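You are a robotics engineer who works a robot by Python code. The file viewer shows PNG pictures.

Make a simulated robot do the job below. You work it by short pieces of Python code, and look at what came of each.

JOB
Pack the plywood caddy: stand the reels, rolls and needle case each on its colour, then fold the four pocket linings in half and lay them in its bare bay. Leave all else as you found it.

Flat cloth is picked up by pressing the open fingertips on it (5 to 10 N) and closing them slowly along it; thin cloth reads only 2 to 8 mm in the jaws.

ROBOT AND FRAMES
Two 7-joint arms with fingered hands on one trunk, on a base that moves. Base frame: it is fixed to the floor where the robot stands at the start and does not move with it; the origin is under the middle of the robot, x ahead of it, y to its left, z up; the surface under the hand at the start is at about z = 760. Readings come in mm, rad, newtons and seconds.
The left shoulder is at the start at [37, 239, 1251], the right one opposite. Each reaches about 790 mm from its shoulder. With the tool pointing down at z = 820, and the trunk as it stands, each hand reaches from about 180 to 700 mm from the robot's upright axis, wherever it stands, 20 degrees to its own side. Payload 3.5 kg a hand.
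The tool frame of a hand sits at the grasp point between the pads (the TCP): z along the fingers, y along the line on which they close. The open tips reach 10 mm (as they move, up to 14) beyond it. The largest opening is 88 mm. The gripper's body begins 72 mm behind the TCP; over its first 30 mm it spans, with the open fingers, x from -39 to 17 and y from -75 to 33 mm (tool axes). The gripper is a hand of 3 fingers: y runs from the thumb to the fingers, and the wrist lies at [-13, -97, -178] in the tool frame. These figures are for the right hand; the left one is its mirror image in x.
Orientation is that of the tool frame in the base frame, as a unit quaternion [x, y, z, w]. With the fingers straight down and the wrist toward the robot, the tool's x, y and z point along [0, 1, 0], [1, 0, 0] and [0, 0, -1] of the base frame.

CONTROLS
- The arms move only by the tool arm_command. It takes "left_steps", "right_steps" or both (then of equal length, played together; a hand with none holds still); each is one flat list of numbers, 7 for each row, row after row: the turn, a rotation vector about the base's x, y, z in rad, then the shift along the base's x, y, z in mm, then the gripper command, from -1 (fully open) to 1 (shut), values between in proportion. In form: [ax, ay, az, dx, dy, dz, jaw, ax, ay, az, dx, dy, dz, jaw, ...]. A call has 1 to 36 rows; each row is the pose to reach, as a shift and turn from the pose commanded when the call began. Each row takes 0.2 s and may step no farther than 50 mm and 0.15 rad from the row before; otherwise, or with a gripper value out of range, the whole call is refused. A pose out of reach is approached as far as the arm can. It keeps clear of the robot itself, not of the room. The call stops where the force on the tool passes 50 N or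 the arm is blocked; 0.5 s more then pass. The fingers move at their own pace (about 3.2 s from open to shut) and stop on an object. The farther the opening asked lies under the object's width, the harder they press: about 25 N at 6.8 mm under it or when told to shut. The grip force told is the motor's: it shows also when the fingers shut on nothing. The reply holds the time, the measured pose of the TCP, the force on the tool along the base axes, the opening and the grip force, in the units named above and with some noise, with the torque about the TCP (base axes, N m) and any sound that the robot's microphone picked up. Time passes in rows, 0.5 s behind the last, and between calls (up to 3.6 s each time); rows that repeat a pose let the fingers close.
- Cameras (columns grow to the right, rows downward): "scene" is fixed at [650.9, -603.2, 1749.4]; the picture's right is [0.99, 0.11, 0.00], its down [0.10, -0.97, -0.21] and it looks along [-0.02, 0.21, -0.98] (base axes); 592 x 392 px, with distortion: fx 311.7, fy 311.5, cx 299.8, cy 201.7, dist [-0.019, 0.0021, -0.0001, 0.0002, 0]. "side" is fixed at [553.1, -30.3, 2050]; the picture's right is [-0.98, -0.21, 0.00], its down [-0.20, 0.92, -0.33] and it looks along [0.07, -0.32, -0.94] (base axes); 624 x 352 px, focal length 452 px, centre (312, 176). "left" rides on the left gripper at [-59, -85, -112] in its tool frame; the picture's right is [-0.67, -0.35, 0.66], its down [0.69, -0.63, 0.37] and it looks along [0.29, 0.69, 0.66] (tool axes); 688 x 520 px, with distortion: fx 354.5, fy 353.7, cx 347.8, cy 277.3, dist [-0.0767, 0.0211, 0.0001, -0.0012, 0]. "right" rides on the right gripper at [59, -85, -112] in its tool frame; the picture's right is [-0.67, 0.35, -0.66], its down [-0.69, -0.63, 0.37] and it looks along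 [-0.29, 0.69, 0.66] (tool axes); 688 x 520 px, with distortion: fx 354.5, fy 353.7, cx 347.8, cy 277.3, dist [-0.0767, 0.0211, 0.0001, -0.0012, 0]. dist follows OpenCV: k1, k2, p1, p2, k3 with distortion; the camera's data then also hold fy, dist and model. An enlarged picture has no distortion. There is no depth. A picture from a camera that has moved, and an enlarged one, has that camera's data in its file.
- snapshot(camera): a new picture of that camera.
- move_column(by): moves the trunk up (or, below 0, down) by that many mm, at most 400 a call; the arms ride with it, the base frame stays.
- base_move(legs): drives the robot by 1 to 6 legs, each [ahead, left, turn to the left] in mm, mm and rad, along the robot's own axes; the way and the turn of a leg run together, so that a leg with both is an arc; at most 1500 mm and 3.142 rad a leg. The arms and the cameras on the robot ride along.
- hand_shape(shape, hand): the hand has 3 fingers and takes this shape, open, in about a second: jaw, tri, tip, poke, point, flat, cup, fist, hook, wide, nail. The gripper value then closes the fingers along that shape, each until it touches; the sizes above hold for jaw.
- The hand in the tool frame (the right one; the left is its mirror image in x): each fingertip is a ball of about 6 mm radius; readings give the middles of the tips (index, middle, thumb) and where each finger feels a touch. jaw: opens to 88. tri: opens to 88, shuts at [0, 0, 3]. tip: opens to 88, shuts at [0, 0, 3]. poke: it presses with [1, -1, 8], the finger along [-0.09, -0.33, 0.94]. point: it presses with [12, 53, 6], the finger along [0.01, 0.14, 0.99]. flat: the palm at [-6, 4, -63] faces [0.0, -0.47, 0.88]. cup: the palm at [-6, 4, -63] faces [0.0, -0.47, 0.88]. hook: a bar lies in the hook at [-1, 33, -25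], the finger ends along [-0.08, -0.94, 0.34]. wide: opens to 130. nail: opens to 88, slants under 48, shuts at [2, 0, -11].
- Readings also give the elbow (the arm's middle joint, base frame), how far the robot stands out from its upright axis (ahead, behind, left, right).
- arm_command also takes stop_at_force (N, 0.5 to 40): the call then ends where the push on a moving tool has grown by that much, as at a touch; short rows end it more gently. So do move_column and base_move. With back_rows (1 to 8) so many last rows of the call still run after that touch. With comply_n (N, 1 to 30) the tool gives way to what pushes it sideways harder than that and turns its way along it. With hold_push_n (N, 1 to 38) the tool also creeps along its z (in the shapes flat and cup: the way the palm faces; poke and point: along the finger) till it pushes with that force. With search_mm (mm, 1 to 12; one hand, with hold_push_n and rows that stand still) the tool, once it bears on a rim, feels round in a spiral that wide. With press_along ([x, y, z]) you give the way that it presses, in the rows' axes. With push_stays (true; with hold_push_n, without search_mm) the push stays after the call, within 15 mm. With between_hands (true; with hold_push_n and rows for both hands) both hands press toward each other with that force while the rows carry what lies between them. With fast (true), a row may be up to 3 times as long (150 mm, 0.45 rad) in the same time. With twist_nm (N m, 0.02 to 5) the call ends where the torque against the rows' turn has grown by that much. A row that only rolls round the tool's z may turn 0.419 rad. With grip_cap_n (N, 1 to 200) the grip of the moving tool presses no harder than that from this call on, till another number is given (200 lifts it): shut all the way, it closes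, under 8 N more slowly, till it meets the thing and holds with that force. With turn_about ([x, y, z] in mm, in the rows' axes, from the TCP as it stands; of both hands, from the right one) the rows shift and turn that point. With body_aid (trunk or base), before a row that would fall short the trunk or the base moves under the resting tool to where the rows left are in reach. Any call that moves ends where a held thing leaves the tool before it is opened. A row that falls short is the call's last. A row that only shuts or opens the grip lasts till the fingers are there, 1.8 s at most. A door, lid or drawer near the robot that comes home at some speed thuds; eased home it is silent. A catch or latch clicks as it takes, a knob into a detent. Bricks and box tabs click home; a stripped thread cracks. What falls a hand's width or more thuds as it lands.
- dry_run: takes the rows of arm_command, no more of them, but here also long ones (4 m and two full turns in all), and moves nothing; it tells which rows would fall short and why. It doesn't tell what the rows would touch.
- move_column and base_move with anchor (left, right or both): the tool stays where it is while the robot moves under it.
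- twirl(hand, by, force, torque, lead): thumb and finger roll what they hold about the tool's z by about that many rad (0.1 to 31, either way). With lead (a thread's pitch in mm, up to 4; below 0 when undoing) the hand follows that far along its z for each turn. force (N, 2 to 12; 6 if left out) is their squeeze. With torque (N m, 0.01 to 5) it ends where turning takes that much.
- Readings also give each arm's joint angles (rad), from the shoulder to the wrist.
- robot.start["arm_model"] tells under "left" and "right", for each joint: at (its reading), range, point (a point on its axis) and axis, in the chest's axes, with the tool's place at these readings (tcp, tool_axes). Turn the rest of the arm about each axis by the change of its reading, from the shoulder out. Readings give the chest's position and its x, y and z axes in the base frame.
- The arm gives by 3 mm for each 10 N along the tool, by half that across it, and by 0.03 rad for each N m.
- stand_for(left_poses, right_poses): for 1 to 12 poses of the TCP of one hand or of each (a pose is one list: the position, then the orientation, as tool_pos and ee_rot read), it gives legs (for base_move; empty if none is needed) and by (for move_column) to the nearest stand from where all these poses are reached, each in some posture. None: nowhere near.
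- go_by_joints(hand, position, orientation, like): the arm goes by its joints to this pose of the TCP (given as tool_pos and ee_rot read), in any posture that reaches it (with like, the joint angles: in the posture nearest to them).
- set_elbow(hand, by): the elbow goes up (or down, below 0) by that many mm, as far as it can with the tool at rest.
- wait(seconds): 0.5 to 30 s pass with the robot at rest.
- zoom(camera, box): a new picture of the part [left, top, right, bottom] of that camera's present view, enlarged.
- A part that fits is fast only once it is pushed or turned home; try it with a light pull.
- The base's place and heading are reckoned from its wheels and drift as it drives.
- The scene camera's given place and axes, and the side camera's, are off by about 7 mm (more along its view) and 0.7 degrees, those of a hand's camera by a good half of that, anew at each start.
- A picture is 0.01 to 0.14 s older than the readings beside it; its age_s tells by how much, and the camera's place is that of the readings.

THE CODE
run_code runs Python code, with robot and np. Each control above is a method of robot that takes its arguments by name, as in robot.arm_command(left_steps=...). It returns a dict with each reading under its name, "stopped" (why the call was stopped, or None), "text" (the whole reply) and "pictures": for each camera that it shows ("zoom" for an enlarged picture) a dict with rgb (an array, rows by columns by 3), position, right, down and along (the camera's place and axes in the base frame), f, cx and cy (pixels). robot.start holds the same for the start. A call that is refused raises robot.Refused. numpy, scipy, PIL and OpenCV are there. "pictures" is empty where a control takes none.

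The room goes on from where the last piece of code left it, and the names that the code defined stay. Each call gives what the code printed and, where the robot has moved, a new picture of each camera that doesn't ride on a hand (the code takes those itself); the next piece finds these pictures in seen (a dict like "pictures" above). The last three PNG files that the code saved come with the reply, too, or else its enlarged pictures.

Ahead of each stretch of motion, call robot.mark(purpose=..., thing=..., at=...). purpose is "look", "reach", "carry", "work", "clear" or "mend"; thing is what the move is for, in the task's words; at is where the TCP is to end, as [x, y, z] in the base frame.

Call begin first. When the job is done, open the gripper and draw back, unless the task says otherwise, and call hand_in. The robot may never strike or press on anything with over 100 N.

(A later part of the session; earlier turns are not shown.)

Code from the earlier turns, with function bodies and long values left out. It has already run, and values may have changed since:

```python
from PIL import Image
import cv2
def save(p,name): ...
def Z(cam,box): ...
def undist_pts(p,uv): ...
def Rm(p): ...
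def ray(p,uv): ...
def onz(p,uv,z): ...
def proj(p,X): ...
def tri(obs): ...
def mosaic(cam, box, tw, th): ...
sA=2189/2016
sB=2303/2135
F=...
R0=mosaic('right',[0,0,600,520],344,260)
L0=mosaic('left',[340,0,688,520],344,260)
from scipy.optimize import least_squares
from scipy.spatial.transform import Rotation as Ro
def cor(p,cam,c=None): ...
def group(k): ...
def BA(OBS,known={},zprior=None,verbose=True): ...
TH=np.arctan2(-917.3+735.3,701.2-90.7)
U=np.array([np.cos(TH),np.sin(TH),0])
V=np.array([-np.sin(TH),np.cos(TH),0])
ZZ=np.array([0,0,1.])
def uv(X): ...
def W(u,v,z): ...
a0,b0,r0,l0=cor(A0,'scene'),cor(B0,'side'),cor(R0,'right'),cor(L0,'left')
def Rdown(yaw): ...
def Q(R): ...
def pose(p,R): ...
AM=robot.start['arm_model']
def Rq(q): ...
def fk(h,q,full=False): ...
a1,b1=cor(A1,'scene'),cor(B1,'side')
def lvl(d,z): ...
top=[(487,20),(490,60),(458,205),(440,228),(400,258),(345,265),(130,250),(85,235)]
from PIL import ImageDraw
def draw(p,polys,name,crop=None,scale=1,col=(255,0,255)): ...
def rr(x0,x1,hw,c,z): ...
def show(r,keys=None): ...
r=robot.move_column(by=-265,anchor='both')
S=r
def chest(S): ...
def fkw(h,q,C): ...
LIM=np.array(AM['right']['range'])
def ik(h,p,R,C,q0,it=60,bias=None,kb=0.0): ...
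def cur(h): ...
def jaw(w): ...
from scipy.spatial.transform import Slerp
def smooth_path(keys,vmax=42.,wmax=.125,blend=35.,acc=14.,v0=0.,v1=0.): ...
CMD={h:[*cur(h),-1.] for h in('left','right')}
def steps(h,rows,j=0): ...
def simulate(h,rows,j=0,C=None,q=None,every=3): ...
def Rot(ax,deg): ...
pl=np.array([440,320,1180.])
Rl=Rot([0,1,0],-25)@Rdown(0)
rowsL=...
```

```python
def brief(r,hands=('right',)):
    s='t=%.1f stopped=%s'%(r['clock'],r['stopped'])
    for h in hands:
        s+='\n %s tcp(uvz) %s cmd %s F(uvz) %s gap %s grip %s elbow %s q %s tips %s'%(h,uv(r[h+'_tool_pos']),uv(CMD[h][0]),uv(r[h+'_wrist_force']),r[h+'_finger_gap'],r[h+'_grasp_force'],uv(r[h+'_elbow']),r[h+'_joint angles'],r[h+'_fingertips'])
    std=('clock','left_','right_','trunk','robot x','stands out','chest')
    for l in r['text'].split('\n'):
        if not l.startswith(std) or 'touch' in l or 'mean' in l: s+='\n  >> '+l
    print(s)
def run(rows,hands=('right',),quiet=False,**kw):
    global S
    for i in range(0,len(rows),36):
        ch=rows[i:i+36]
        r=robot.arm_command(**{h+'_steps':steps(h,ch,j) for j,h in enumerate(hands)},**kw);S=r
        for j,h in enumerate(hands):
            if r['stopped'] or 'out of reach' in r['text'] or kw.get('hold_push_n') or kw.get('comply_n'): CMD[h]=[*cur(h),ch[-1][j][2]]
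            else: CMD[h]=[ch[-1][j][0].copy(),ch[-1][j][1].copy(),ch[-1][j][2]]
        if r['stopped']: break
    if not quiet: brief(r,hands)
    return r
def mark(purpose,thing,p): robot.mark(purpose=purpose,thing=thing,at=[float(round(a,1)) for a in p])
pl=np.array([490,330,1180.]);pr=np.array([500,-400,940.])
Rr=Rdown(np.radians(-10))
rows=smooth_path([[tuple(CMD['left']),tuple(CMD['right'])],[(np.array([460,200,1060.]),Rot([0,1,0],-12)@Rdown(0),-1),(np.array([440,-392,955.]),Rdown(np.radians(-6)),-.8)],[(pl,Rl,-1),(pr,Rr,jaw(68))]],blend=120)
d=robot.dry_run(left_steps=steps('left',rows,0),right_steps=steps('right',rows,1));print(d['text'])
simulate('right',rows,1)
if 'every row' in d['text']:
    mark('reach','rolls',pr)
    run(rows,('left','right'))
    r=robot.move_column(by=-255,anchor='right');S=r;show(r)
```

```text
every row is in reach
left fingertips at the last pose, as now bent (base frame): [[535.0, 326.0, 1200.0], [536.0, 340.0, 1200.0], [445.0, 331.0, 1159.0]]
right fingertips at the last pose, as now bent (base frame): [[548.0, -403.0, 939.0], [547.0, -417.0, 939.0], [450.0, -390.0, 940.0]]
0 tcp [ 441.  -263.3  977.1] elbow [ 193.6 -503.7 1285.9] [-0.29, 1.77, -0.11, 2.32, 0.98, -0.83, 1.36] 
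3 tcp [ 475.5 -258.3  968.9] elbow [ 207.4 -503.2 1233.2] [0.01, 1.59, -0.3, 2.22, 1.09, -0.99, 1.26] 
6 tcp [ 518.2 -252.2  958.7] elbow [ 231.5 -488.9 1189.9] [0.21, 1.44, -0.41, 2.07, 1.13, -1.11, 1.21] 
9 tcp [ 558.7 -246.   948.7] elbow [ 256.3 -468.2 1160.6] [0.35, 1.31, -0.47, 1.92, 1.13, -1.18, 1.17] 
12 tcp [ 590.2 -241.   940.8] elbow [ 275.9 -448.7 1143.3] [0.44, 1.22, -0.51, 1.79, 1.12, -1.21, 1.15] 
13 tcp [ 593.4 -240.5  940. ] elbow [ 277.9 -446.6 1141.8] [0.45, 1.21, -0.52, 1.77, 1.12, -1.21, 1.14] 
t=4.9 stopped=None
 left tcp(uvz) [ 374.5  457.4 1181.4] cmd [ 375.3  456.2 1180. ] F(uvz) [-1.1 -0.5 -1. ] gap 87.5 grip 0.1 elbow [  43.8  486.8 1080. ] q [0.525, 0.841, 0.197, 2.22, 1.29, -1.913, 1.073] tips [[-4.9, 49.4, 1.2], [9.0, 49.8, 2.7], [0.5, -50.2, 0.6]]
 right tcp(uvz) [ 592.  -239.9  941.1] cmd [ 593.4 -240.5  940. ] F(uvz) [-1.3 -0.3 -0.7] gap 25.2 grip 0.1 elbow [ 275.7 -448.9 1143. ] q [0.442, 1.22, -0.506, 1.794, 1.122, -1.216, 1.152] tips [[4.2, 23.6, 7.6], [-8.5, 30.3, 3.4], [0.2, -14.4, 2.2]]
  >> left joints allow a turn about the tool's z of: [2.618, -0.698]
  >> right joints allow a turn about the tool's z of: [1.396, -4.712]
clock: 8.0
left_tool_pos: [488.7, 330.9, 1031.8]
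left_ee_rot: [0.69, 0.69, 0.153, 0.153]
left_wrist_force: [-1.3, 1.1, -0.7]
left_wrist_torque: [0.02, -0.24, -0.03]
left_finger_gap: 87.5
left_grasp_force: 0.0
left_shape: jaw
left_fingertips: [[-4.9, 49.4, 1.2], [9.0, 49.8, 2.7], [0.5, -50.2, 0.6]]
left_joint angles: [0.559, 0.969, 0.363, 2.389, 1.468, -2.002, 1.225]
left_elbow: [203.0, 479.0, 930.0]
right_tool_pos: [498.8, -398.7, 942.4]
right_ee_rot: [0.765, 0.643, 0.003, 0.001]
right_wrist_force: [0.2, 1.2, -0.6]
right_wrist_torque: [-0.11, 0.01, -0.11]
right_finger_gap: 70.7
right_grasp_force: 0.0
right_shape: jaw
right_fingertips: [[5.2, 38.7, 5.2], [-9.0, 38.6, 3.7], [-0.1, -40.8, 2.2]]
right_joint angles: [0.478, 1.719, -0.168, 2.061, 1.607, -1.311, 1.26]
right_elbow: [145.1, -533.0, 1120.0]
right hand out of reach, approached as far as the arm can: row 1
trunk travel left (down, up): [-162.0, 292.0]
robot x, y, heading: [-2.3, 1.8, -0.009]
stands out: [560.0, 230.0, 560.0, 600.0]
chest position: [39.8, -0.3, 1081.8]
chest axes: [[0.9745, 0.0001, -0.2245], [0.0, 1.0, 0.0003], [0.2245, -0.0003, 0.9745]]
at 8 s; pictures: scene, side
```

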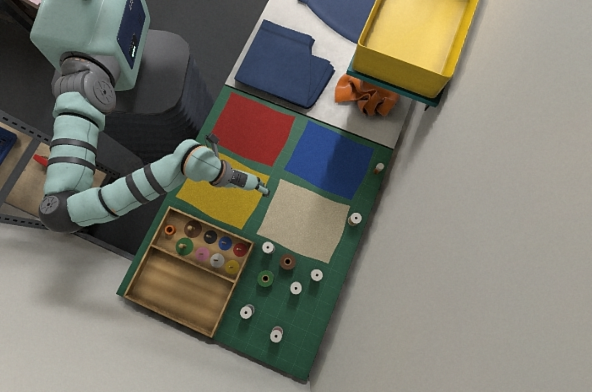

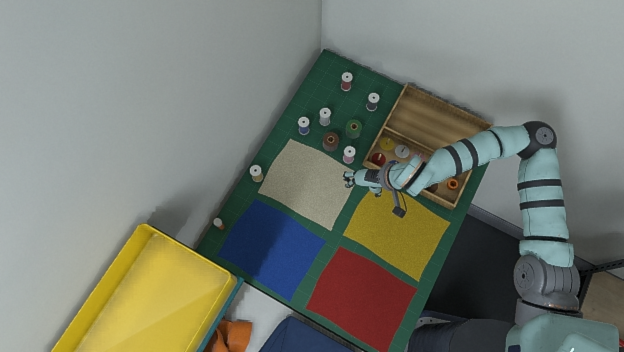

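```python
def leg_to(u,v,head_deg):
    x,y,h=S['robot x, y, heading'];t=W(u,v,0)[:2]-[x,y];th=TH+np.radians(head_deg)-h
    c,s=np.cos(h),np.sin(h);d=np.array([c*t[0]+s*t[1],-s*t[0]+c*t[1]])
    if abs(th)>1e-3:
        a,b=np.sin(th)/th,(1-np.cos(th))/th;d=np.linalg.solve([[a,-b],[b,a]],d)
    return [float(d[0]),float(d[1]),float(th)]
def sync():
    for h in('left','right'): CMD[h]=[*cur(h),CMD[h][2]]
lg=leg_to(15,-90,40);print(lg)
mark('reach','needle case',W(654,-71,850))
S=robot.base_move(legs=[lg]);show(S)
if not S['stopped']:
    S=robot.move_column(by=-95);show(S)
sync()
```

```text
[-27.373090591373778, -89.3536775945629, 0.41740396789551615]
clock: 10.2
left_tool_pos: [302.2, 410.9, 1030.8]
left_ee_rot: [0.53, 0.82, 0.181, 0.117]
left_wrist_force: [-0.9, 1.3, -1.3]
left_wrist_torque: [-0.15, -0.25, -0.13]
left_finger_gap: 87.5
left_grasp_force: 0.1
left_shape: jaw
left_fingertips: [[-4.9, 49.4, 1.2], [9.0, 49.8, 2.7], [0.5, -50.2, 0.6]]
left_joint angles: [0.559, 0.967, 0.363, 2.388, 1.466, -2.0, 1.223]
left_elbow: [-20.0, 428.0, 930.0]
right_tool_pos: [611.4, -250.9, 941.5]
right_ee_rot: [0.613, 0.79, -0.002, 0.002]
right_wrist_force: [1.5, 0.5, 0.2]
right_wrist_torque: [0.02, 0.11, -0.05]
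right_finger_gap: 70.7
right_grasp_force: 0.1
right_shape: jaw
right_fingertips: [[5.2, 38.7, 5.2], [-9.0, 38.6, 3.7], [-0.1, -40.8, 2.2]]
right_joint angles: [0.492, 1.714, -0.178, 2.059, 1.607, -1.326, 1.26]
right_elbow: [345.0, -517.0, 1118.0]
trunk travel left (down, up): [-163.0, 291.0]
robot x, y, heading: [-6.5, -95.3, 0.422]
stands out: [560.0, 260.0, 560.0, 600.0]
chest position: [28.8, -75.7, 1081.7]
chest axes: [[0.8882, 0.4005, -0.2251], [-0.411, 0.9116, 0.0002], [0.2053, 0.0923, 0.9743]]
clock: 11.9
left_tool_pos: [300.6, 410.8, 937.4]
left_ee_rot: [0.528, 0.821, 0.182, 0.119]
left_wrist_force: [-1.3, 0.3, -1.4]
left_wrist_torque: [-0.02, -0.24, -0.23]
left_finger_gap: 87.5
left_grasp_force: 0.0
left_shape: jaw
left_fingertips: [[-4.9, 49.4, 1.2], [9.0, 49.8, 2.7], [0.5, -50.2, 0.6]]
left_joint angles: [0.133, 1.47, 0.796, 2.478, 1.525, -1.534, 1.356]
left_elbow: [-91.0, 464.0, 937.0]
right_tool_pos: [609.7, -251.3, 848.5]
right_ee_rot: [0.613, 0.79, -0.002, 0.004]
right_wrist_force: [-0.1, -0.2, 0.2]
right_wrist_torque: [0.05, -0.05, 0.01]
right_finger_gap: 70.7
right_grasp_force: 0.0
right_shape: jaw
right_fingertips: [[5.2, 38.7, 5.2], [-9.0, 38.6, 3.7], [-0.1, -40.8, 2.2]]
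right_joint angles: [0.635, 2.403, -0.497, 2.218, 1.689, -0.606, 1.159]
right_elbow: [318.0, -445.0, 1166.0]
trunk travel left (down, up): [-68.0, 386.0]
robot x, y, heading: [-6.5, -95.2, 0.422]
stands out: [560.0, 260.0, 610.0, 530.0]
chest position: [71.7, -55.7, 970.0]
chest axes: [[0.8421, 0.3795, -0.3833], [-0.4109, 0.9117, -0.0002], [0.3493, 0.1577, 0.9236]]
at 12 s; pictures: scene, side
```

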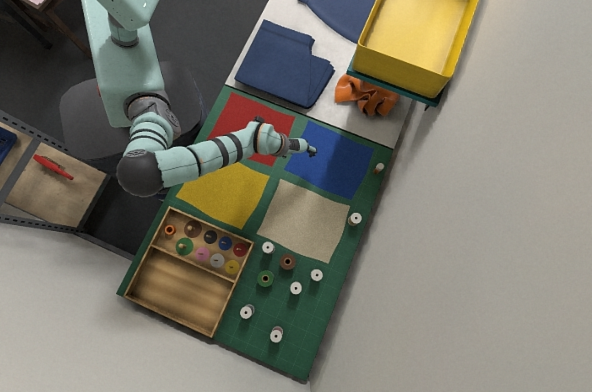

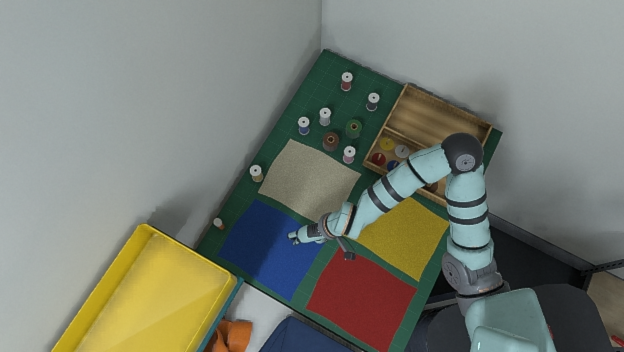

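```python
def rect(p,u0,u1,v0,v1,z,res=.5):
    # top view: columns run along -v, rows along -u (as the robot sees it)
    us=np.arange(u1,u0,-res);vs=np.arange(v1,v0,-res);UU,VV=np.meshgrid(us,vs,indexing='ij')
    X=UU[...,None]*U+VV[...,None]*V+ZZ*z;q=proj(p,X.reshape(-1,3)).reshape(*UU.shape,2).astype(np.float32)
    c=(X-p['position'])@np.array(p['along']);q[c<5]=-100
    return cv2.remap(p['rgb'],q[...,0],q[...,1],cv2.INTER_CUBIC),us,vs
from scipy.ndimage import gaussian_filter1d as g1
ZT=757.5
im,us,vs=rect(a0,290,940,-690,130,ZT,.5)
g=im.astype(float);green=(g[...,1]>g[...,0]*1.2)&(g[...,1]>g[...,2]*1.05)
green=cv2.erode(green.astype(np.uint8),np.ones((9,9)))>0
y=g[...,0]
ru=np.where(green,g1(y,1,0)-g1(y,4,0),0).sum(1)/(green.sum(1)+50);rv=np.where(green,g1(y,1,1)-g1(y,4,1),0).sum(0)/(green.sum(0)+50)
from scipy.signal import find_peaks
print(us[find_peaks(ru,height=1.0,distance=40)[0]],vs[find_peaks(rv,height=1.0,distance=40)[0]])
Image.fromarray(cv2.resize(im,None,fx=.6,fy=.6,interpolation=cv2.INTER_AREA)).save('t1.png')
H=robot.snapshot(camera='right')['pictures']['right'];save(H,'t2.png');print({k:v for k,v in H.items() if k!='rgb'})
```

```text
[885.5 835.5 785.5 735.5 685.5 636.  586.5 536.5 486.5 436.5 386.5 336.5 298. ] [  98.    49.5   -0.5  -51.5 -101.  -150.5 -201.5 -250.5 -300.5 -350.  -400.  -450.5 -500.5 -550.5 -600.5 -650.  -677.5]
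{'position': array([ 512.2, -214.3,  959. ]), 'right': array([ 0.5, -0.6,  0.7]), 'down': array([-0.4, -0.8, -0.4]), 'along': array([ 0.7, -0.1, -0.7]), 'f': 354.5, 'cx': 347.8, 'cy': 277.3, 'fy': 353.7, 'dist': array([-0.1,  0. ,  0. , -0. ,  0. ]), 'model': 'radial', 'age_s': 0.04}
at 12 s; pictures: t1.png, t2.png
```

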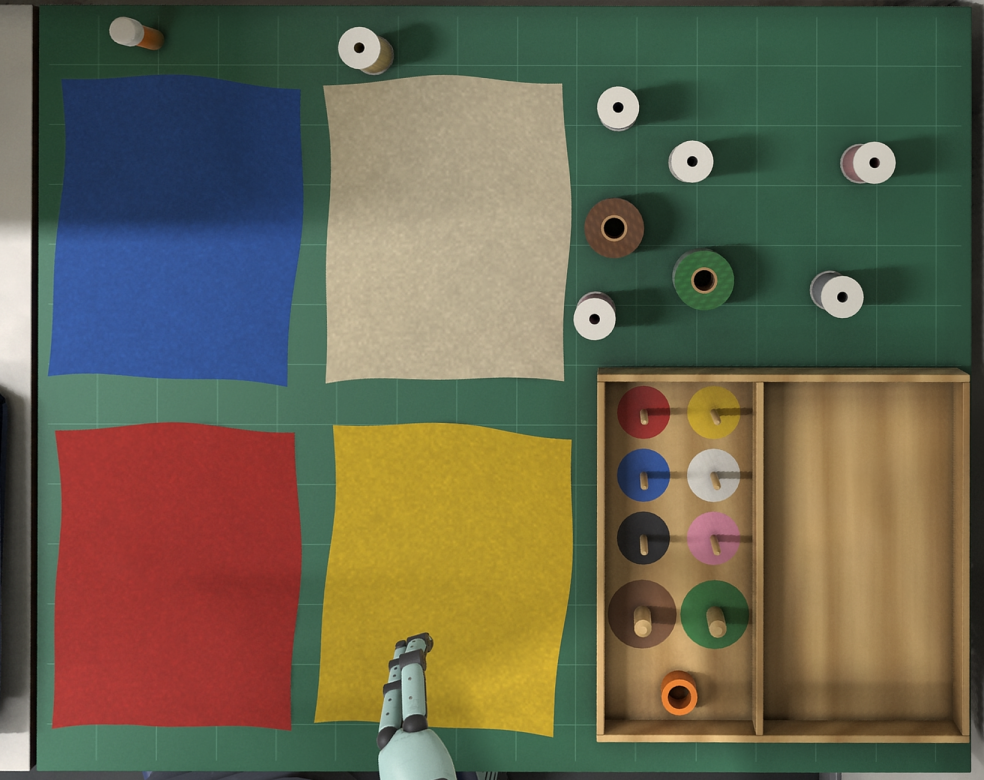

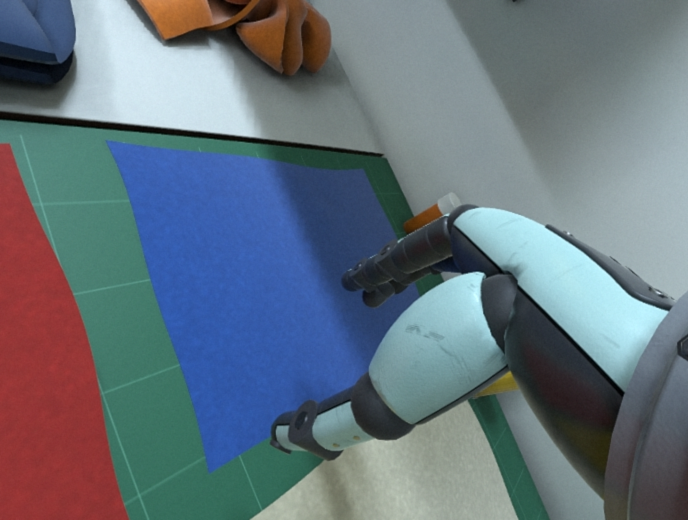

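```python
from scipy.ndimage import map_coordinates
GU=336.0+50*np.arange(12);GV=-0.6+50*np.arange(-13,3)
def gridpts(step=4):
    X=[];T=[]
    for u in GU:
        for v in np.arange(-665,105,step):
            if np.abs(GV-v).min()>4: X.append(W(u,v,ZT));T.append(V)
    for v in GV:
        for u in np.arange(312,920,step):
            if np.abs(GU-u).min()>4: X.append(W(u,v,ZT));T.append(U)
    return np.array(X),np.array(T)
def profiles(p,X,T,w,along=1):
    q=proj(p,X);t=proj(p,X+T*.2)-q;t/=np.linalg.norm(t,axis=1)[:,None]+1e-12;n=np.c_[t[:,1],-t[:,0]]
    h,wd=p['rgb'].shape[:2]
    ok=(q[:,0]>w+3)&(q[:,0]<wd-w-3)&(q[:,1]>w+3)&(q[:,1]<h-w-3)&((X-p['position'])@np.array(p['along'])>.55*np.linalg.norm(X-p['position'],axis=1))
    s=np.arange(-w,w+.01,.5);acc=0
    for a in range(-along,along+1):
        xy=(q+t*a)[:,None,:]+s[None,:,None]*n[:,None,:];xy=np.nan_to_num(np.clip(xy,-10,1e4)).astype(np.float32)
        acc=acc+cv2.remap(p['rgb'].astype(np.float32),xy[...,0],xy[...,1],cv2.INTER_LINEAR)
    return q,n,s,acc/(2*along+1),ok
def peak(r,s):
    i=np.clip(r.argmax(1),1,r.shape[1]-2);k=np.arange(len(r));a,b,c=r[k,i-1],r[k,i],r[k,i+1]
    return s[i]+.5*np.clip(.5*(a-c)/(a-2*b+c-1e-9),-1,1),b,(i>2)&(i<r.shape[1]-3)
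GX,GT=gridpts()
def grid_meas(p,w=10,sg=2.5):
    q,n,s,pr,ok=profiles(p,GX,GT,w,3)
    green=((pr[...,1]>pr[...,0]*1.12)&(pr[...,1]>pr[...,2]*1.02)).all(1)
    y=pr.sum(2)/3;r=(g1(y,sg,1)-g1(y,sg*3.5,1))/y.mean(1,keepdims=True).clip(1)
    o,b,ins=peak(r,s);ok&=green&ins&(b>.02)
    return GX[ok],(q+n*o[:,None])[ok],n[ok]
def edge_meas(p,X,T,w=6,thr=2.,fn=None):
    q,n,s,pr,ok=profiles(p,X,T,w,1)
    gr=g1(pr,1.6,1,order=1)
    r=np.linalg.norm(gr,axis=2) if fn is None else fn(gr,pr)
    o,b,ins=peak(r,s);ok&=ins&(b>thr)
    return ok,q+n*o[:,None],n
def moved(p,c):
    R=Rm(p);q=dict(p);q['position']=np.array(p['position'])+R@c[:3];q['right'],q['down'],q['along']=(R@Ro.from_rotvec(c[3:]).as_matrix()).T;return q
def fit_pose(p,meas,ws=(10,6,5),prior=(20,.05),verbose=True):
    for w in ws:
        X,m,n=meas(p,w)
        s=least_squares(lambda c:np.r_[((proj(moved(p,c),X)-m)*n).sum(1),c[:3]/prior[0],c[3:]/prior[1]],np.zeros(6),loss='cauchy',f_scale=.7,x_scale=[1,1,1,.003,.003,.003])
        p=moved(p,s.x)
    if verbose:
        cov=np.linalg.inv(s.jac.T@s.jac);print(' n',len(X),'med',np.round(np.median(np.abs(s.fun)),2),'sd',np.round(np.sqrt(np.diag(cov))[:3],2).tolist())
    return p
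a0n=fit_pose(a0,grid_meas);b0n=fit_pose(b0,grid_meas)
print(a0n['position']-a0['position'],b0n['position']-b0['position'])
def circ(c,r,n=72,ax=None):
    a=np.linspace(0,2*np.pi,n,endpoint=False)
    e1,e2=(U,V) if ax is None else (np.cross(V,ax)/np.linalg.norm(np.cross(V,ax)),np.cross(ax,np.cross(V,ax))/np.linalg.norm(np.cross(V,ax)))
    return c+r*(np.cos(a)[:,None]*e1+np.sin(a)[:,None]*e2),-np.sin(a)[:,None]*e1+np.cos(a)[:,None]*e2
def fit_circle(ps,c,r,fixz=False,fixr=False,ws=(6,4,3),thr=2.):
    x=np.r_[c,r].astype(float)
    for w in ws:
        M=[edge_meas(p,*circ(x[:3],x[3]),w,thr) for p in ps];x0=x.copy()
        def f(x):
            X,_=circ(x[:3],x[3])
            return np.concatenate([((proj(p,X)-m)*n).sum(1)[ok] for p,(ok,m,n) in zip(ps,M)]+[[(x[2]-x0[2])*(100 if fixz else .01),(x[3]-x0[3])*(100 if fixr else .01)]])
        s=least_squares(f,x,loss='cauchy',f_scale=.5);x=s.x
    return x[:3],x[3],np.median(np.abs(s.fun)),len(s.fun)
OBJ={}
for k in ['d_red','d_blue','d_black','d_yellow','d_white','d_pink','d_green','pink','blue','white','black','red','yellow','brown','green']:
    X,_=tri([(a0n,np.array(F[k][0])*sA),(b0n,np.array(F[k][1])*sB)])
    r={'d_green':28.5,'brown':23.7,'green':23.7}.get(k,22 if k[:2]=='d_' else 16.5)
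    c,r,e,n=fit_circle([a0n,b0n],X,r);OBJ[k]=(c,r);s='%s %s r %.2f e %.2f n %d'%(k,np.round(uv(c),2).tolist(),r,e,n)
    if k[:2]!='d_':
        c2,r2,e,n=fit_circle([a0n,b0n],X,8 if k in('brown','green') else 4.2,ws=(3,2.5));s+=' hole %s r %.2f'%(uv(c2),r2)
    print(s)
c,r,e,n=fit_circle([a0n],onz(a0n,np.array((499,937))*sA,OBJ['d_green'][0][2])[0],28.5,fixz=True);OBJ['d_brown']=(c,r);print('d_brown',uv(c),r,e)
```

```text
n 1123 med 0.21 sd [0.69, 0.66, 0.13]
 n 1074 med 0.08 sd [0.75, 0.57, 0.17]
[-3.3 -0.5  1.8] [-4.9  0.8  2.9]
d_red [598.28, -406.47, 765.8] r 21.89 e 0.08 n 144
d_blue [546.31, -406.47, 765.79] r 21.88 e 0.06 n 144
d_black [494.33, -406.48, 765.76] r 21.88 e 0.07 n 144
d_yellow [598.29, -464.49, 765.79] r 21.94 e 0.07 n 145
d_white [546.33, -464.47, 765.86] r 21.97 e 0.06 n 146
d_pink [494.33, -464.47, 765.93] r 21.96 e 0.08 n 145
d_green [431.3, -465.58, 765.59] r 28.37 e 0.07 n 146
pink [681.22, -366.7, 815.51] r 16.58 e 0.14 n 136 hole [ 681.2 -366.7  815.8] r 4.07
blue [847.66, -384.95, 815.36] r 16.57 e 0.13 n 131 hole [ 847.7 -384.9  815.5] r 4.08
white [805.2, -443.36, 815.44] r 16.56 e 0.08 n 142 hole [ 805.2 -443.4  815.5] r 4.10
black [698.8, -561.45, 815.35] r 16.67 e 0.16 n 132 hole [ 698.8 -561.5  815.6] r 4.09
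red [804.43, -586.55, 815.41] r 16.64 e 0.12 n 129 hole [ 804.5 -586.7  815.5] r 4.08
yellow [894.22, -180.92, 814.57] r 16.65 e 0.16 n 146 hole [ 894.2 -181.   815. ] r 4.09
brown [751.88, -381.92, 795.58] r 24.00 e 0.14 n 143 hole [ 751.8 -381.9  795.7] r 8.31
green [710.06, -454.32, 795.53] r 23.94 e 0.12 n 142 hole [ 710.1 -454.3  795.7] r 8.31
d_brown [ 431.5 -405.6  765.6] 28.373271062351396 0.0771730004847158
at 12 s; pictures: none, as the robot has not moved
```

```python
def pose_like(p,ref_raw,ref_new):
    # carry the correction of a fixed camera over to a new picture of it
    q=dict(p)
    for k in('position','right','down','along'): q[k]=ref_new[k]
    return q
def FZ(cam,X,half=49):
    ref={'scene':a0n,'side':b0n}[cam];full=dict(robot.start['pictures'][cam])
    for k in('position','right','down','along'): full[k]=ref[k]
    c=proj(full,X)[0];Wd,Hh=full['rgb'].shape[1],full['rgb'].shape[0];hh=half*Hh/Wd
    x0=np.clip(c[0]-half,0,Wd-2*half);y0=np.clip(c[1]-hh,0,Hh-2*hh)
    return pose_like(Z(cam,[int(x0),int(y0),int(x0+2*half),int(y0+2*hh)]),None,ref)
def crop(p,X,half=60,scale=3,polys=(),col=(255,0,255)):
    c=proj(p,X)[0];q=dict(p);x0,y0=c-half
    M=np.array([[scale,0,-x0*scale],[0,scale,-y0*scale]]);q['rgb']=cv2.warpAffine(p['rgb'],M,(int(2*half*scale),)*2,flags=cv2.INTER_CUBIC)
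    q['f']=p['f']*scale;q['fy']=p.get('fy',p['f'])*scale;q['cx']=(p['cx']-x0)*scale;q['cy']=(p['cy']-y0)*scale
    im=q['rgb'].copy()
    for pl in polys:
        pts=proj(q,pl)
        if len(pts)==1: cv2.drawMarker(im,tuple(int(round(a)) for a in pts[0]),col,cv2.MARKER_CROSS,9)
        elif len(pts)==2: cv2.line(im,*[tuple(int(round(a*16)) for a in t) for t in pts],col,1,cv2.LINE_AA,4)
        else:
            for t in pts: cv2.circle(im,tuple(int(round(a*16)) for a in t),10,col,-1,cv2.LINE_AA,4)
    q['im']=im;return q
def tile(cs,name,ncol=None):
    ims=[c['im'] if isinstance(c,dict) else c for c in cs];ncol=ncol or len(ims)
    while len(ims)%ncol: ims.append(np.zeros_like(ims[0]))
    Image.fromarray(np.vstack([np.hstack(ims[i:i+ncol]) for i in range(0,len(ims),ncol)])).save(name)
sk=W(376,-435,780);sb=FZ('side',sk,52);sa=FZ('scene',sk)
c1=[crop(a0n,sk,50,4),crop(sb,sk,50,4),crop(a0n,W(907,1,790),50,4),crop(b0n,W(907,1,790),50,4)]
tile(c1,'t1.png',2)
```

```text
at 12 s; pictures: t1.png
```

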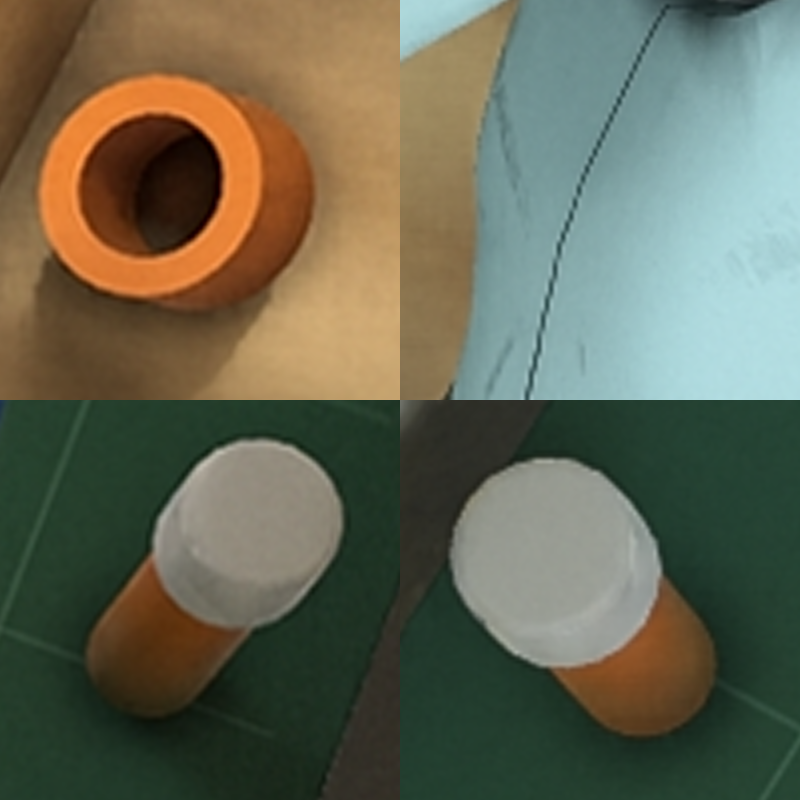

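```python
ca=c1[0]
def circ_from_pts(p,pts,z):
    X=uv(onz(p,pts,z));A=np.c_[2*X[:,:2],np.ones(len(X))];s=np.linalg.lstsq(A,(X[:,:2]**2).sum(1),rcond=None)[0];return s[:2],np.sqrt(s[2]+s[:2]@s[:2])
topo=[(40,190),(150,75),(262,185),(150,297)];topi=[(79,190),(150,114),(222,185),(150,256)]
for z in (776,780,784,788): print(z,circ_from_pts(ca,topo,z),circ_from_pts(ca,topi,z))
print('bottom',circ_from_pts(ca,[(240,94),(290,127),(314,190),(285,275),(205,309)],765.5))
Xt,e=tri([(c1[2],(260,113)),(c1[3],(141,143))]);print('case top',uv(Xt),e)
c,r,e,n=fit_circle([a0n,b0n],Xt,10.3,ws=(3,2.5));print(uv(c),r,e)
print('case bottom',circ_from_pts(c1[2],[(100,220),(87,255),(105,300),(150,317),(195,295)],ZT),circ_from_pts(c1[3],[(185,310),(240,337),(295,315),(317,265),(305,225)],ZT))
def HZ(cam='right',box=(0,0,688,520),tw=344,th=260): return mosaic(cam,list(box),tw,th)
R1=HZ('right',(0,0,600,460))
r1=fit_pose(cor(R1,'right'),grid_meas,ws=(22,12,6,5))
r0n=fit_pose(r0,grid_meas);l0n=fit_pose(l0,grid_meas)
for a,b in((R0,r0n),(R1,r1),(L0,l0n)):
    print(uv(b['position']-a['position']),np.round(np.degrees(uv(Ro.from_matrix(Rm(b)@Rm(a).T).as_rotvec())),2).tolist())
draw(r1,[[x] for x in GX[::3] if (x-r1['position'])@r1['along']>60],'t1.png')
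```

```text
776 (array([ 367.4, -436. ]), np.float64(14.72194757052154)) (array([ 367.3, -435.9]), np.float64(9.449067647395243))
780 (array([ 369.2, -435.8]), np.float64(14.661894700162316)) (array([ 369.1, -435.7]), np.float64(9.410523587149841))
784 (array([ 370.9, -435.6]), np.float64(14.601841829837824)) (array([ 370.8, -435.5]), np.float64(9.371979526888655))
788 (array([ 372.6, -435.4]), np.float64(14.541788959476442)) (array([ 372.5, -435.3]), np.float64(9.333435466633313))
bottom (array([ 370.7, -435.6]), np.float64(14.622907073221656))
case top [906.4   2.  823.7] [0.24116240586386564, 0.24116240586375848]
[906.7   2.2 822. ] 10.72426318115648 0.11998715038389246
case bottom (array([906.8,   2.9]), np.float64(8.415618511387562)) (array([907.3,   2.1]), np.float64(8.727001474766572))
 n 144 med 0.08 sd [0.23, 0.16, 0.1]
 n 482 med 0.1 sd [0.21, 0.24, 0.12]
 n 201 med 0.08 sd [0.59, 0.5, 0.46]
[-1.6 -1.5 -1.1] [-0.07, 0.09, -0.03]
[-2.1 -4.1 -1.1] [-0.06, 0.03, -0.4]
[-1.2 -4.3  0.3] [0.67, 0.08, 0.13]
at 12 s; pictures: t1.png
```

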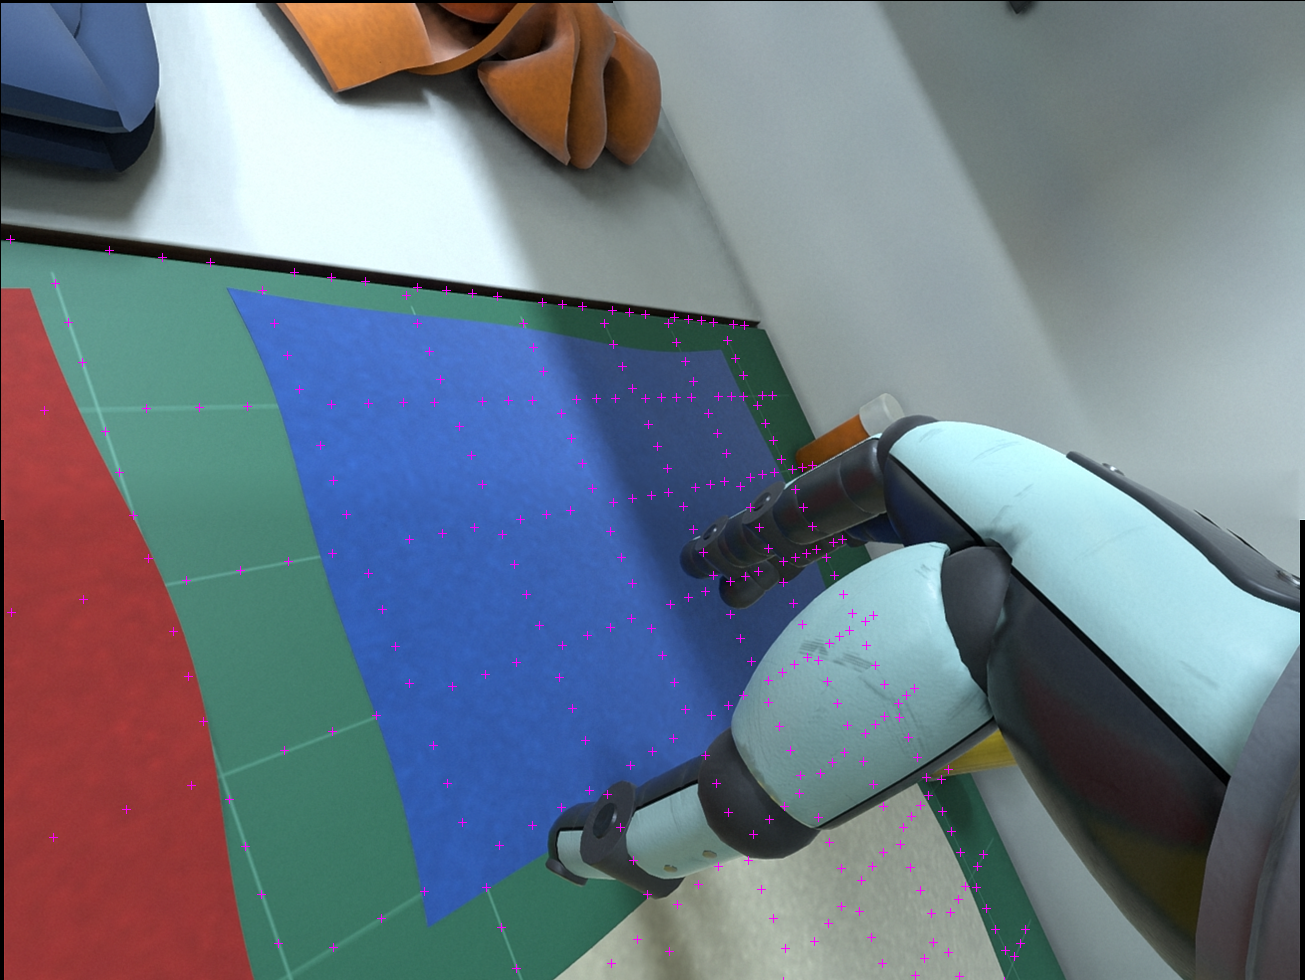

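```python
def tips_w(S,h='right'):
    p,R=np.array(S[h+'_tool_pos']),Rq(S[h+'_ee_rot']);return np.array(S[h+'_fingertips'])@R.T+p
def ball(p,c,r=6,n=28):
    d=c-p['position'];d/=np.linalg.norm(d);return circ(c,r,n,d)[0]
cs=[]
for pic,st in((R0,robot.start),(R1,S)):
    t=tips_w(st)
    cs+=[crop(pic,t[:2].mean(0),60,3,[ball(pic,x) for x in t]),crop(pic,t[2],60,3,[ball(pic,x) for x in t])]
t=tips_w(S)+W(-2.1,-4.1,-1.1)
fa=FZ('scene',t.mean(0));fb=FZ('side',t.mean(0),52)
cs+=[crop(fa,t[:2].mean(0),45,4,[ball(fa,x) for x in t]),crop(fb,t[:2].mean(0),45,4,[ball(fb,x) for x in t]),crop(fa,t[2],45,4,[ball(fa,x) for x in t]),crop(fb,t[2],45,4,[ball(fb,x) for x in t])]
tile(cs,'t1.png',4)
```

```text
at 12 s; pictures: t1.png
```

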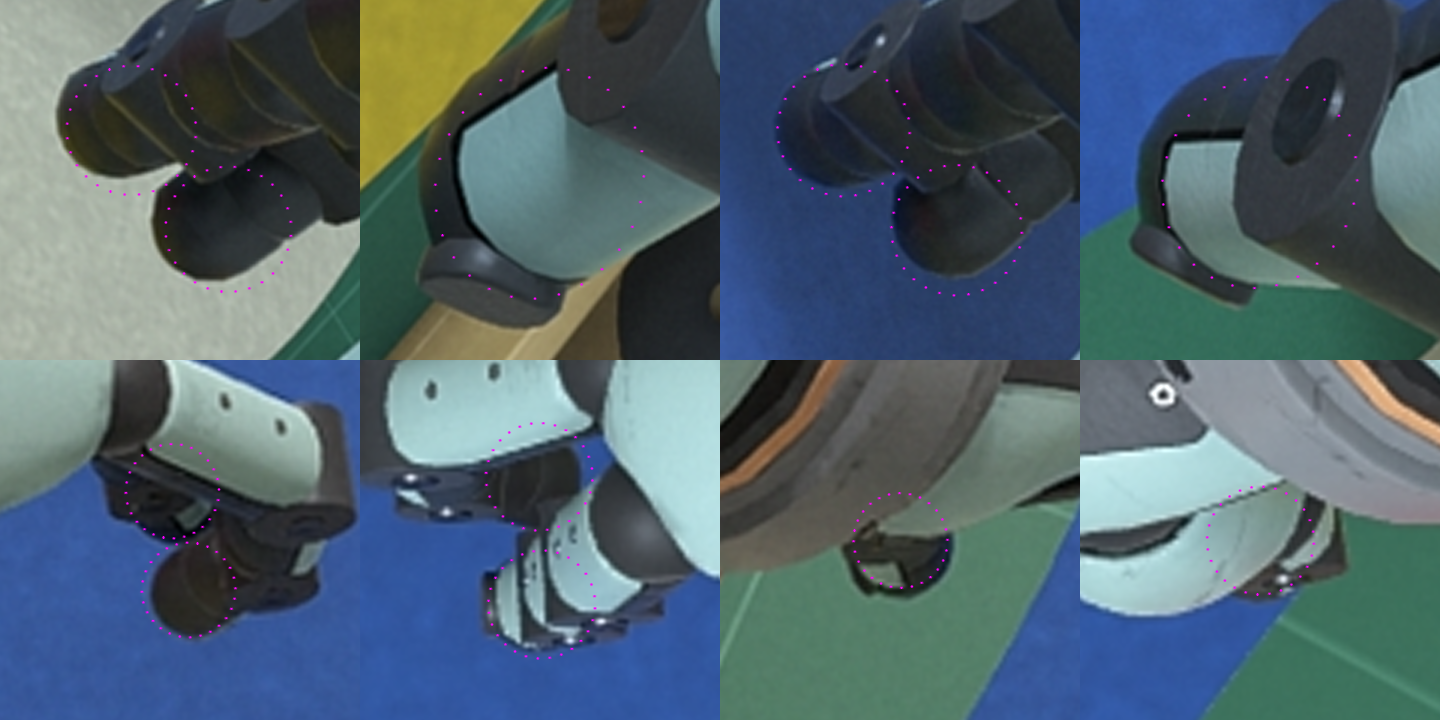

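```python
# wall corner from the two fixed cameras
def vplane(p,pts):
    d=ray(p,pts).mean(0);return np.array(p['position'][:2]),d[:2]
(o1,d1),(o2,d2)=vplane(a0n,np.array([(1139,1750),(1145,1835)])*sA),vplane(b0n,np.array([(756,5),(755,65)])*sB)
t=np.linalg.solve(np.c_[d1,-d2],o2-o1);print('wall corner',uv(np.r_[o1+t[0]*d1,0]))
ODO=dict(c=np.array(R1['position']),d=r1['position']-R1['position'],R=Rot(ZZ,-.37))
def toW(p,R=None):
    q=ODO['R']@(p-ODO['c'])+ODO['c']+ODO['d'];return q if R is None else (q,ODO['R']@R)
def toA(p,R=None):
    q=ODO['R'].T@(p-ODO['c']-ODO['d'])+ODO['c'];return q if R is None else (q,ODO['R'].T@R)
def G(yaw,roll=0,pitch=0): return Rdown(TH+np.radians(yaw))@Rot([0,1,0],roll)@Rot([1,0,0],pitch)
GC=np.array([-1.5,0,3.5])
def K(pt,R,g,off=None):
    off=GC if off is None else off
    p,Ra=toA(pt-R@off,R);return (p,Ra,g)
ITEM={k:OBJ[k][0].copy() for k in['pink','blue','white','black','red','yellow','brown','green']}
for k in ITEM: ITEM[k][2]=ZT+(38 if k in('brown','green') else 58)
ITEM['case']=W(906.9,2.3,822)
PEG={k:np.r_[OBJ['d_'+k][0][:2],765.6] for k in ITEM if k!='case'};PEG['case']=W(370.7,-435.6,765.5)
C=chest(S);print('shoulder',uv(fkw('right',S['right_joint angles'],C)[2][1]))
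plan=[('case',-55,25,-25),('green',-15,0,5),('brown',-25,0,15),('pink',0,0,25),('black',-25,0,25),('white',-15,0,25),('blue',-15,0,25),('yellow',-25,20,15),('red',-30,0,25)]
q=np.array(S['right_joint angles']);last=tuple(CMD['right'])
for k,y0,ro,y1 in plan:
    a=ITEM[k]-ZZ*8;b=PEG[k]+ZZ*(ITEM[k][2]-ZT-8)
    for tgt,y in((a,y0),(b,y1)):
        kk=K(tgt,G(y,ro),0);up=lambda t:(np.r_[t[0][:2],890],t[1],0)
        rows=smooth_path([[last],[up(last)],[up(kk)],[kk]]);em=0;qs=[]
        for row in rows:
            q,e=ik('right',row[0][0],row[0][1],C,q);em=max(em,e);qs.append(q)
        qs=np.array(qs);print(k,'err %.0f'%em,'elbow',uv(fkw('right',q,C)[2][3]),np.round(q,2).tolist(),'margin',np.round(np.minimum(qs-LIM[:,0],LIM[:,1]-qs).min(0),2).tolist());last=kk
```

```text
wall corner [ 934.4 -652.9    0. ]
shoulder [ 276.  -180.5  955.8]
case err 149 elbow [ 552.2 -184.8 1032.8] [-1.12, 2.54, 1.22, 0.75, 1.73, -1.36, 2.48] margin [0.03, 0.03, 1.12, 0.31, 0.97, 1.31, 0.52]
case err 145 elbow [  77.1 -355.8  785. ] [-0.53, -0.04, 1.98, 2.36, 2.36, -2.05, 0.98] margin [0.03, 0.03, 0.55, 0.03, 0.39, 0.81, 0.25]
green err 0 elbow [ 355.6 -461.2  855.8] [-0.32, 0.98, 1.19, 1.7, 1.45, -1.72, 0.94] margin [0.44, 0.38, 0.55, 0.16, 0.39, 0.82, 1.77]
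green err 0 elbow [ 151.6 -405.3  775.7] [-0.43, 0.23, 1.82, 2.27, 2.21, -2.21, 0.55] margin [0.47, 0.63, 0.67, 0.24, 0.49, 0.65, 1.97]
brown err 0 elbow [ 402.2 -459.6  929.9] [-0.45, 1.28, 0.96, 1.71, 1.42, -1.6, 1.44] margin [0.47, 0.65, 0.67, 0.24, 0.49, 0.66, 1.56]
brown err 0 elbow [ 148.  -400.5  772.6] [-0.43, 0.21, 1.77, 2.43, 2.31, -2.21, 0.57] margin [0.47, 0.61, 0.68, 0.08, 0.39, 0.65, 1.56]
pink err 0 elbow [ 350.1 -463.4  856.7] [-0.34, 0.97, 1.2, 1.97, 1.62, -1.8, 0.96] margin [0.47, 0.64, 0.68, 0.09, 0.39, 0.66, 1.95]
pink err 0 elbow [ 211.9 -448.4  806.3] [-0.45, 0.5, 1.72, 2.04, 2.33, -2.23, 0.35] margin [0.55, 0.9, 0.77, 0.47, 0.41, 0.64, 1.96]
black err 0 elbow [ 361.9 -461.5  862.6] [-0.3, 1.01, 1.38, 1.42, 1.4, -1.76, 0.78] margin [0.54, 0.92, 0.76, 0.47, 0.41, 0.64, 2.16]
black err 0 elbow [ 212.2 -441.6  795.7] [-0.42, 0.47, 1.67, 2.25, 2.31, -2.2, 0.52] margin [0.57, 0.87, 0.78, 0.26, 0.42, 0.66, 2.15]
white err 0 elbow [ 440.8 -430.2  898.2] [-0.11, 1.28, 0.98, 1.28, 1.42, -1.59, 0.83] margin [0.57, 0.9, 0.79, 0.27, 0.42, 0.67, 2.13]
white err 0 elbow [ 264.2 -452.2  804.6] [-0.35, 0.63, 1.66, 1.93, 2.23, -2.25, 0.38] margin [0.65, 1.04, 0.83, 0.58, 0.51, 0.61, 2.14]
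blue err 0 elbow [ 477.2 -405.7  929.3] [0.03, 1.44, 0.67, 1.19, 1.45, -1.47, 0.94] margin [0.65, 1.02, 0.83, 0.58, 0.51, 0.62, 2.06]
blue err 0 elbow [ 264.2 -446.4  795.4] [-0.33, 0.61, 1.59, 2.14, 2.21, -2.22, 0.55] margin [0.67, 1.01, 0.88, 0.38, 0.52, 0.65, 2.06]
yellow err 0 elbow [ 530.6 -343.9  956.6] [0.66, 1.58, -0.17, 1.29, 1.43, -1.26, 1.63] margin [0.67, 0.77, 0.88, 0.38, 0.53, 0.65, 1.37]
yellow err 0 elbow [ 309.6 -459.1  824.4] [-0.31, 0.79, 1.58, 1.6, 2.28, -2.17, 0.55] margin [0.71, 0.76, 0.91, 0.83, 0.47, 0.69, 1.38]
red err 0 elbow [ 468.3 -414.7  936.8] [-0.03, 1.43, 1.02, 0.64, 1.31, -1.38, 0.53] margin [0.7, 0.99, 0.91, 0.5, 0.47, 0.69, 2.34]
red err 0 elbow [ 302.6 -452.3  809.9] [-0.29, 0.74, 1.49, 1.99, 2.08, -2.11, 0.49] margin [0.72, 0.99, 0.97, 0.5, 0.65, 0.75, 2.36]
at 12 s; pictures: none, as the robot has not moved
```

```python
_z=[970,1081.8,1237.4,1247.6];_x=np.polyfit(_z,[87.5,42.1,-9.3,-11.5],2);_p=np.polyfit(_z,[.3935,.2264,.0563,.049],2)
def chest_at(z,base=None):
    x,y,h=S['robot x, y, heading'] if base is None else base
    Rz=Ro.from_rotvec([0,0,h]).as_matrix()
    return np.array([x,y,0])+Rz@np.array([np.polyval(_x,z),0,z]),Rz@Ro.from_rotvec([0,np.polyval(_p,z),0]).as_matrix()
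BOX={'table':([297,-679,700],[934,118,759]),'white':([297,118,700],[934,1200,810]),'caddy':([340,-667,757],[634,-367,795]),'pegs':([355,-490,757],[620,-380,830]),'items':([660,-605,757],[925,-345,816]),
     'wallR':([-2000,-900,0],[2000,-690,3000]),'wallF':([950,-2000,0],[1200,2000,3000]),'shelf':([712,100,1030],[950,1200,1300]),'rack':([-900,-690,0],[-390,-300,2000])}
BN=list(BOX);BL=np.array([BOX[k][0] for k in BN],float);BH=np.array([BOX[k][1] for k in BN],float)
def arm_spheres(h,q,C):
    T,Rt,pts,axs=fkw(h,q,C);sg=1 if h=='right' else -1
    P_=[pts[1]+(pts[3]-pts[1])*t for t in(0,.25,.5,.75,1)]+[pts[3]+(pts[5]-pts[3])*t for t in(.2,.4,.6,.8,1)]+[pts[6],T+Rt@[-11*sg,-55,-125],T+Rt@[59*sg,-92,-118]]
    return np.array(P_),np.array([65,58,52,52,55,48,45,45,45,55,50,42,27.])
def clear(h,q,C):
    P_,r=arm_spheres(h,q,C);p=uv(P_)[:,None,:]
    d=np.linalg.norm(np.maximum(np.maximum(BL-p,p-BH),0),axis=2)-r[:,None];i,j=np.unravel_index(d.argmin(),d.shape)
    return d[i,j],BN[j],i
def postures(h,p,R,C,seed,n=60,step=.06):
    q,e=ik(h,p,R,C,seed,it=150);out=[]
    if e>1: return out
    out=[q]
    for sgn in(1,-1):
        qq=q.copy();prev=None
        for i in range(n):
            T,Rt,pts,axs=fkw(h,qq,C);J=np.r_[np.cross(axs,T-pts).T/300,axs.T];nv=np.linalg.svd(J)[2][-1]
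            if prev is None: nv=nv*sgn*np.sign(nv[2])
            elif nv@prev<0: nv=-nv
            prev=nv;q2,e=ik(h,p,R,C,qq+nv*step,it=20)
            if e>.5 or np.linalg.norm(q2-qq)<step*.3: break
            qq=q2;out=out+[qq] if sgn>0 else [qq]+out
    return out
SEED=np.array([1.2,1.0,-.7,1.0,1.0,-1.2,1.0])
def seq(plan,C,q,last,verbose=False):
    worst=(999,);mm=9;emax=0;vmax=0
    for k,y0,ro,y1 in plan:
        a=ITEM[k]-ZZ*8;b=PEG[k]+ZZ*(ITEM[k][2]-ZT-8)
        for tgt,y in((a,y0),(b,y1)):
            kk=K(tgt,G(y,ro),0);up=lambda t:(np.r_[t[0][:2],885],t[1],0)
            rows=smooth_path([[last],[up(last)],[up(kk)],[kk]]);w=(999,);m=9;em=0;vm=0
            for row in rows:
                q2,e=ik('right',row[0][0],row[0][1],C,q);vm=max(vm,np.abs(q2-q).max());q=q2;em=max(em,e);w=min(w,clear('right',q,C));m=min(m,np.minimum(q-LIM[:,0],LIM[:,1]-q).min())
            if verbose: print(k,'err %.0f'%em,'elbow',uv(fkw('right',q,C)[2][3]),np.round(q,2).tolist(),'margin %.2f v %.2f'%(m,vm),'clear %.0f'%w[0],w[1:])
            last=kk;worst=min(worst,w);mm=min(mm,m);emax=max(emax,em);vmax=max(vmax,vm)
    return worst,mm,emax,vmax
plan=[('case',-45,25,-15),('green',-15,0,5),('brown',-20,0,10),('pink',0,0,25),('black',-25,0,25),('white',-15,0,25),('blue',-15,0,25),('yellow',-30,20,10),('red',-50,20,10)]
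for z in(970,1020,1060):
    C_=chest_at(z);k0=K(W(830,-20,890),G(-40,20),0)
    ps=postures('right',k0[0],k0[1],C_,SEED)
    for q in ps[::7]:
        el=uv(fkw('right',q,C_)[2][3])
        if el[2]<z-120 or el[1]>-150: continue
        w,m,e,v=seq(plan,C_,q,k0);print(z,el,np.round(q,2).tolist(),'clear %.0f'%w[0],w[1:],'margin %.2f err %.0f v %.2f'%(m,e,v))
```

```text
970 [ 536.2 -221.9 1137.5] [2.68, 1.38, -2.54, 1.51, 1.78, -1.29, 2.46] clear -50 ('pegs', np.int64(10)) margin 0.03 err 703 v 1.10
970 [ 547.6 -239.  1108.8] [2.5, 1.47, -2.23, 1.52, 1.73, -1.46, 2.49] clear -50 ('pegs', np.int64(10)) margin 0.03 err 703 v 1.10
970 [ 556.  -248.9 1082.7] [2.28, 1.53, -1.91, 1.53, 1.69, -1.6, 2.51] clear -50 ('pegs', np.int64(10)) margin 0.03 err 703 v 1.10
970 [ 562.6 -254.3 1058.5] [2.04, 1.54, -1.58, 1.53, 1.66, -1.72, 2.52] clear -50 ('pegs', np.int64(10)) margin 0.03 err 703 v 1.10
970 [ 568.3 -256.5 1033.7] [1.8, 1.53, -1.26, 1.53, 1.64, -1.83, 2.53] clear -50 ('pegs', np.int64(10)) margin 0.03 err 703 v 1.10
970 [ 573.6 -255.1 1005.3] [1.58, 1.48, -0.93, 1.52, 1.61, -1.97, 2.54] clear -50 ('pegs', np.int64(10)) margin 0.03 err 703 v 1.10
970 [ 578.  -247.5  970.3] [1.39, 1.38, -0.61, 1.51, 1.55, -2.13, 2.54] clear -50 ('pegs', np.int64(10)) margin 0.03 err 703 v 1.10
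970 [ 580.  -228.7  928.1] [1.26, 1.23, -0.31, 1.51, 1.47, -2.32, 2.52] clear -55 ('caddy', np.int64(4)) margin 0.03 err 46 v 0.51
970 [ 576.2 -194.6  885.4] [1.21, 1.03, -0.05, 1.5, 1.32, -2.51, 2.46] clear -55 ('caddy', np.int64(4)) margin 0.03 err 44 v 0.51
970 [ 566.2 -151.5  854.9] [1.23, 0.83, 0.17, 1.5, 1.09, -2.59, 2.3] clear -55 ('caddy', np.int64(4)) margin 0.03 err 43 v 0.51
1020 [ 533.1 -200.3 1176.1] [2.43, 1.26, -2.54, 1.44, 1.75, -1.11, 2.49] clear 6 ('shelf', np.int64(12)) margin 0.03 err 428 v 1.63
1020 [ 543.1 -222.1 1150.5] [2.28, 1.35, -2.26, 1.45, 1.67, -1.28, 2.51] clear 6 ('shelf', np.int64(12)) margin 0.03 err 428 v 1.63
1020 [ 551.  -237.9 1122.3] [2.08, 1.41, -1.93, 1.45, 1.61, -1.43, 2.52] clear 6 ('shelf', np.int64(12)) margin 0.03 err 428 v 1.63
1020 [ 556.7 -247.7 1094.7] [1.86, 1.44, -1.61, 1.46, 1.57, -1.57, 2.53] clear 6 ('shelf', np.int64(12)) margin 0.03 err 428 v 1.63
1020 [ 560.9 -253.1 1065.9] [1.64, 1.42, -1.28, 1.46, 1.53, -1.7, 2.52] clear 6 ('shelf', np.int64(12)) margin 0.03 err 428 v 1.65
1020 [ 563.7 -253.8 1033.4] [1.43, 1.37, -0.95, 1.45, 1.47, -1.84, 2.51] clear 6 ('shelf', np.int64(12)) margin 0.03 err 428 v 1.66
1020 [ 564.4 -247.3  995.1] [1.25, 1.27, -0.63, 1.44, 1.39, -1.99, 2.48] clear 6 ('shelf', np.int64(12)) margin 0.03 err 428 v 1.66
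1020 [ 561.  -229.3  951.8] [1.14, 1.11, -0.33, 1.43, 1.27, -2.16, 2.42] clear -5 ('pegs', np.int64(4)) margin 0.03 err 82 v 0.53
1020 [ 551.9 -197.7  911.4] [1.09, 0.92, -0.06, 1.43, 1.08, -2.28, 2.31] clear -55 ('caddy', np.int64(4)) margin 0.03 err 75 v 0.53
1060 [ 530.8 -182.  1198.7] [2.24, 1.15, -2.54, 1.35, 1.73, -0.99, 2.5] clear -6 ('pegs', np.int64(11)) margin 0.03 err 484 v 1.65
1060 [ 540.3 -207.6 1174.7] [2.11, 1.25, -2.25, 1.36, 1.64, -1.17, 2.52] clear -6 ('pegs', np.int64(11)) margin 0.03 err 484 v 1.65
1060 [ 547.5 -227.2 1146.3] [1.92, 1.32, -1.93, 1.37, 1.56, -1.33, 2.53] clear -6 ('pegs', np.int64(11)) margin 0.03 err 484 v 1.65
1060 [ 552.  -240.1 1117. ] [1.71, 1.34, -1.6, 1.37, 1.5, -1.47, 2.52] clear -6 ('pegs', np.int64(11)) margin 0.03 err 484 v 1.65
1060 [ 554.5 -247.5 1085.7] [1.51, 1.32, -1.27, 1.37, 1.44, -1.61, 2.51] clear -6 ('pegs', np.int64(11)) margin 0.03 err 484 v 1.65
1060 [ 554.7 -249.2 1050.7] [1.31, 1.26, -0.94, 1.36, 1.36, -1.75, 2.48] clear -6 ('pegs', np.int64(11)) margin 0.03 err 484 v 1.65
1060 [ 551.7 -242.7 1010.9] [1.15, 1.16, -0.62, 1.35, 1.25, -1.9, 2.43] clear -6 ('pegs', np.int64(11)) margin 0.03 err 484 v 1.65
1060 [ 543.9 -224.6  969.1] [1.05, 1.0, -0.32, 1.35, 1.1, -2.03, 2.34] clear 6 ('shelf', np.int64(12)) margin 0.03 err 174 v 1.65
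at 12 s; pictures: none, as the robot has not moved
```

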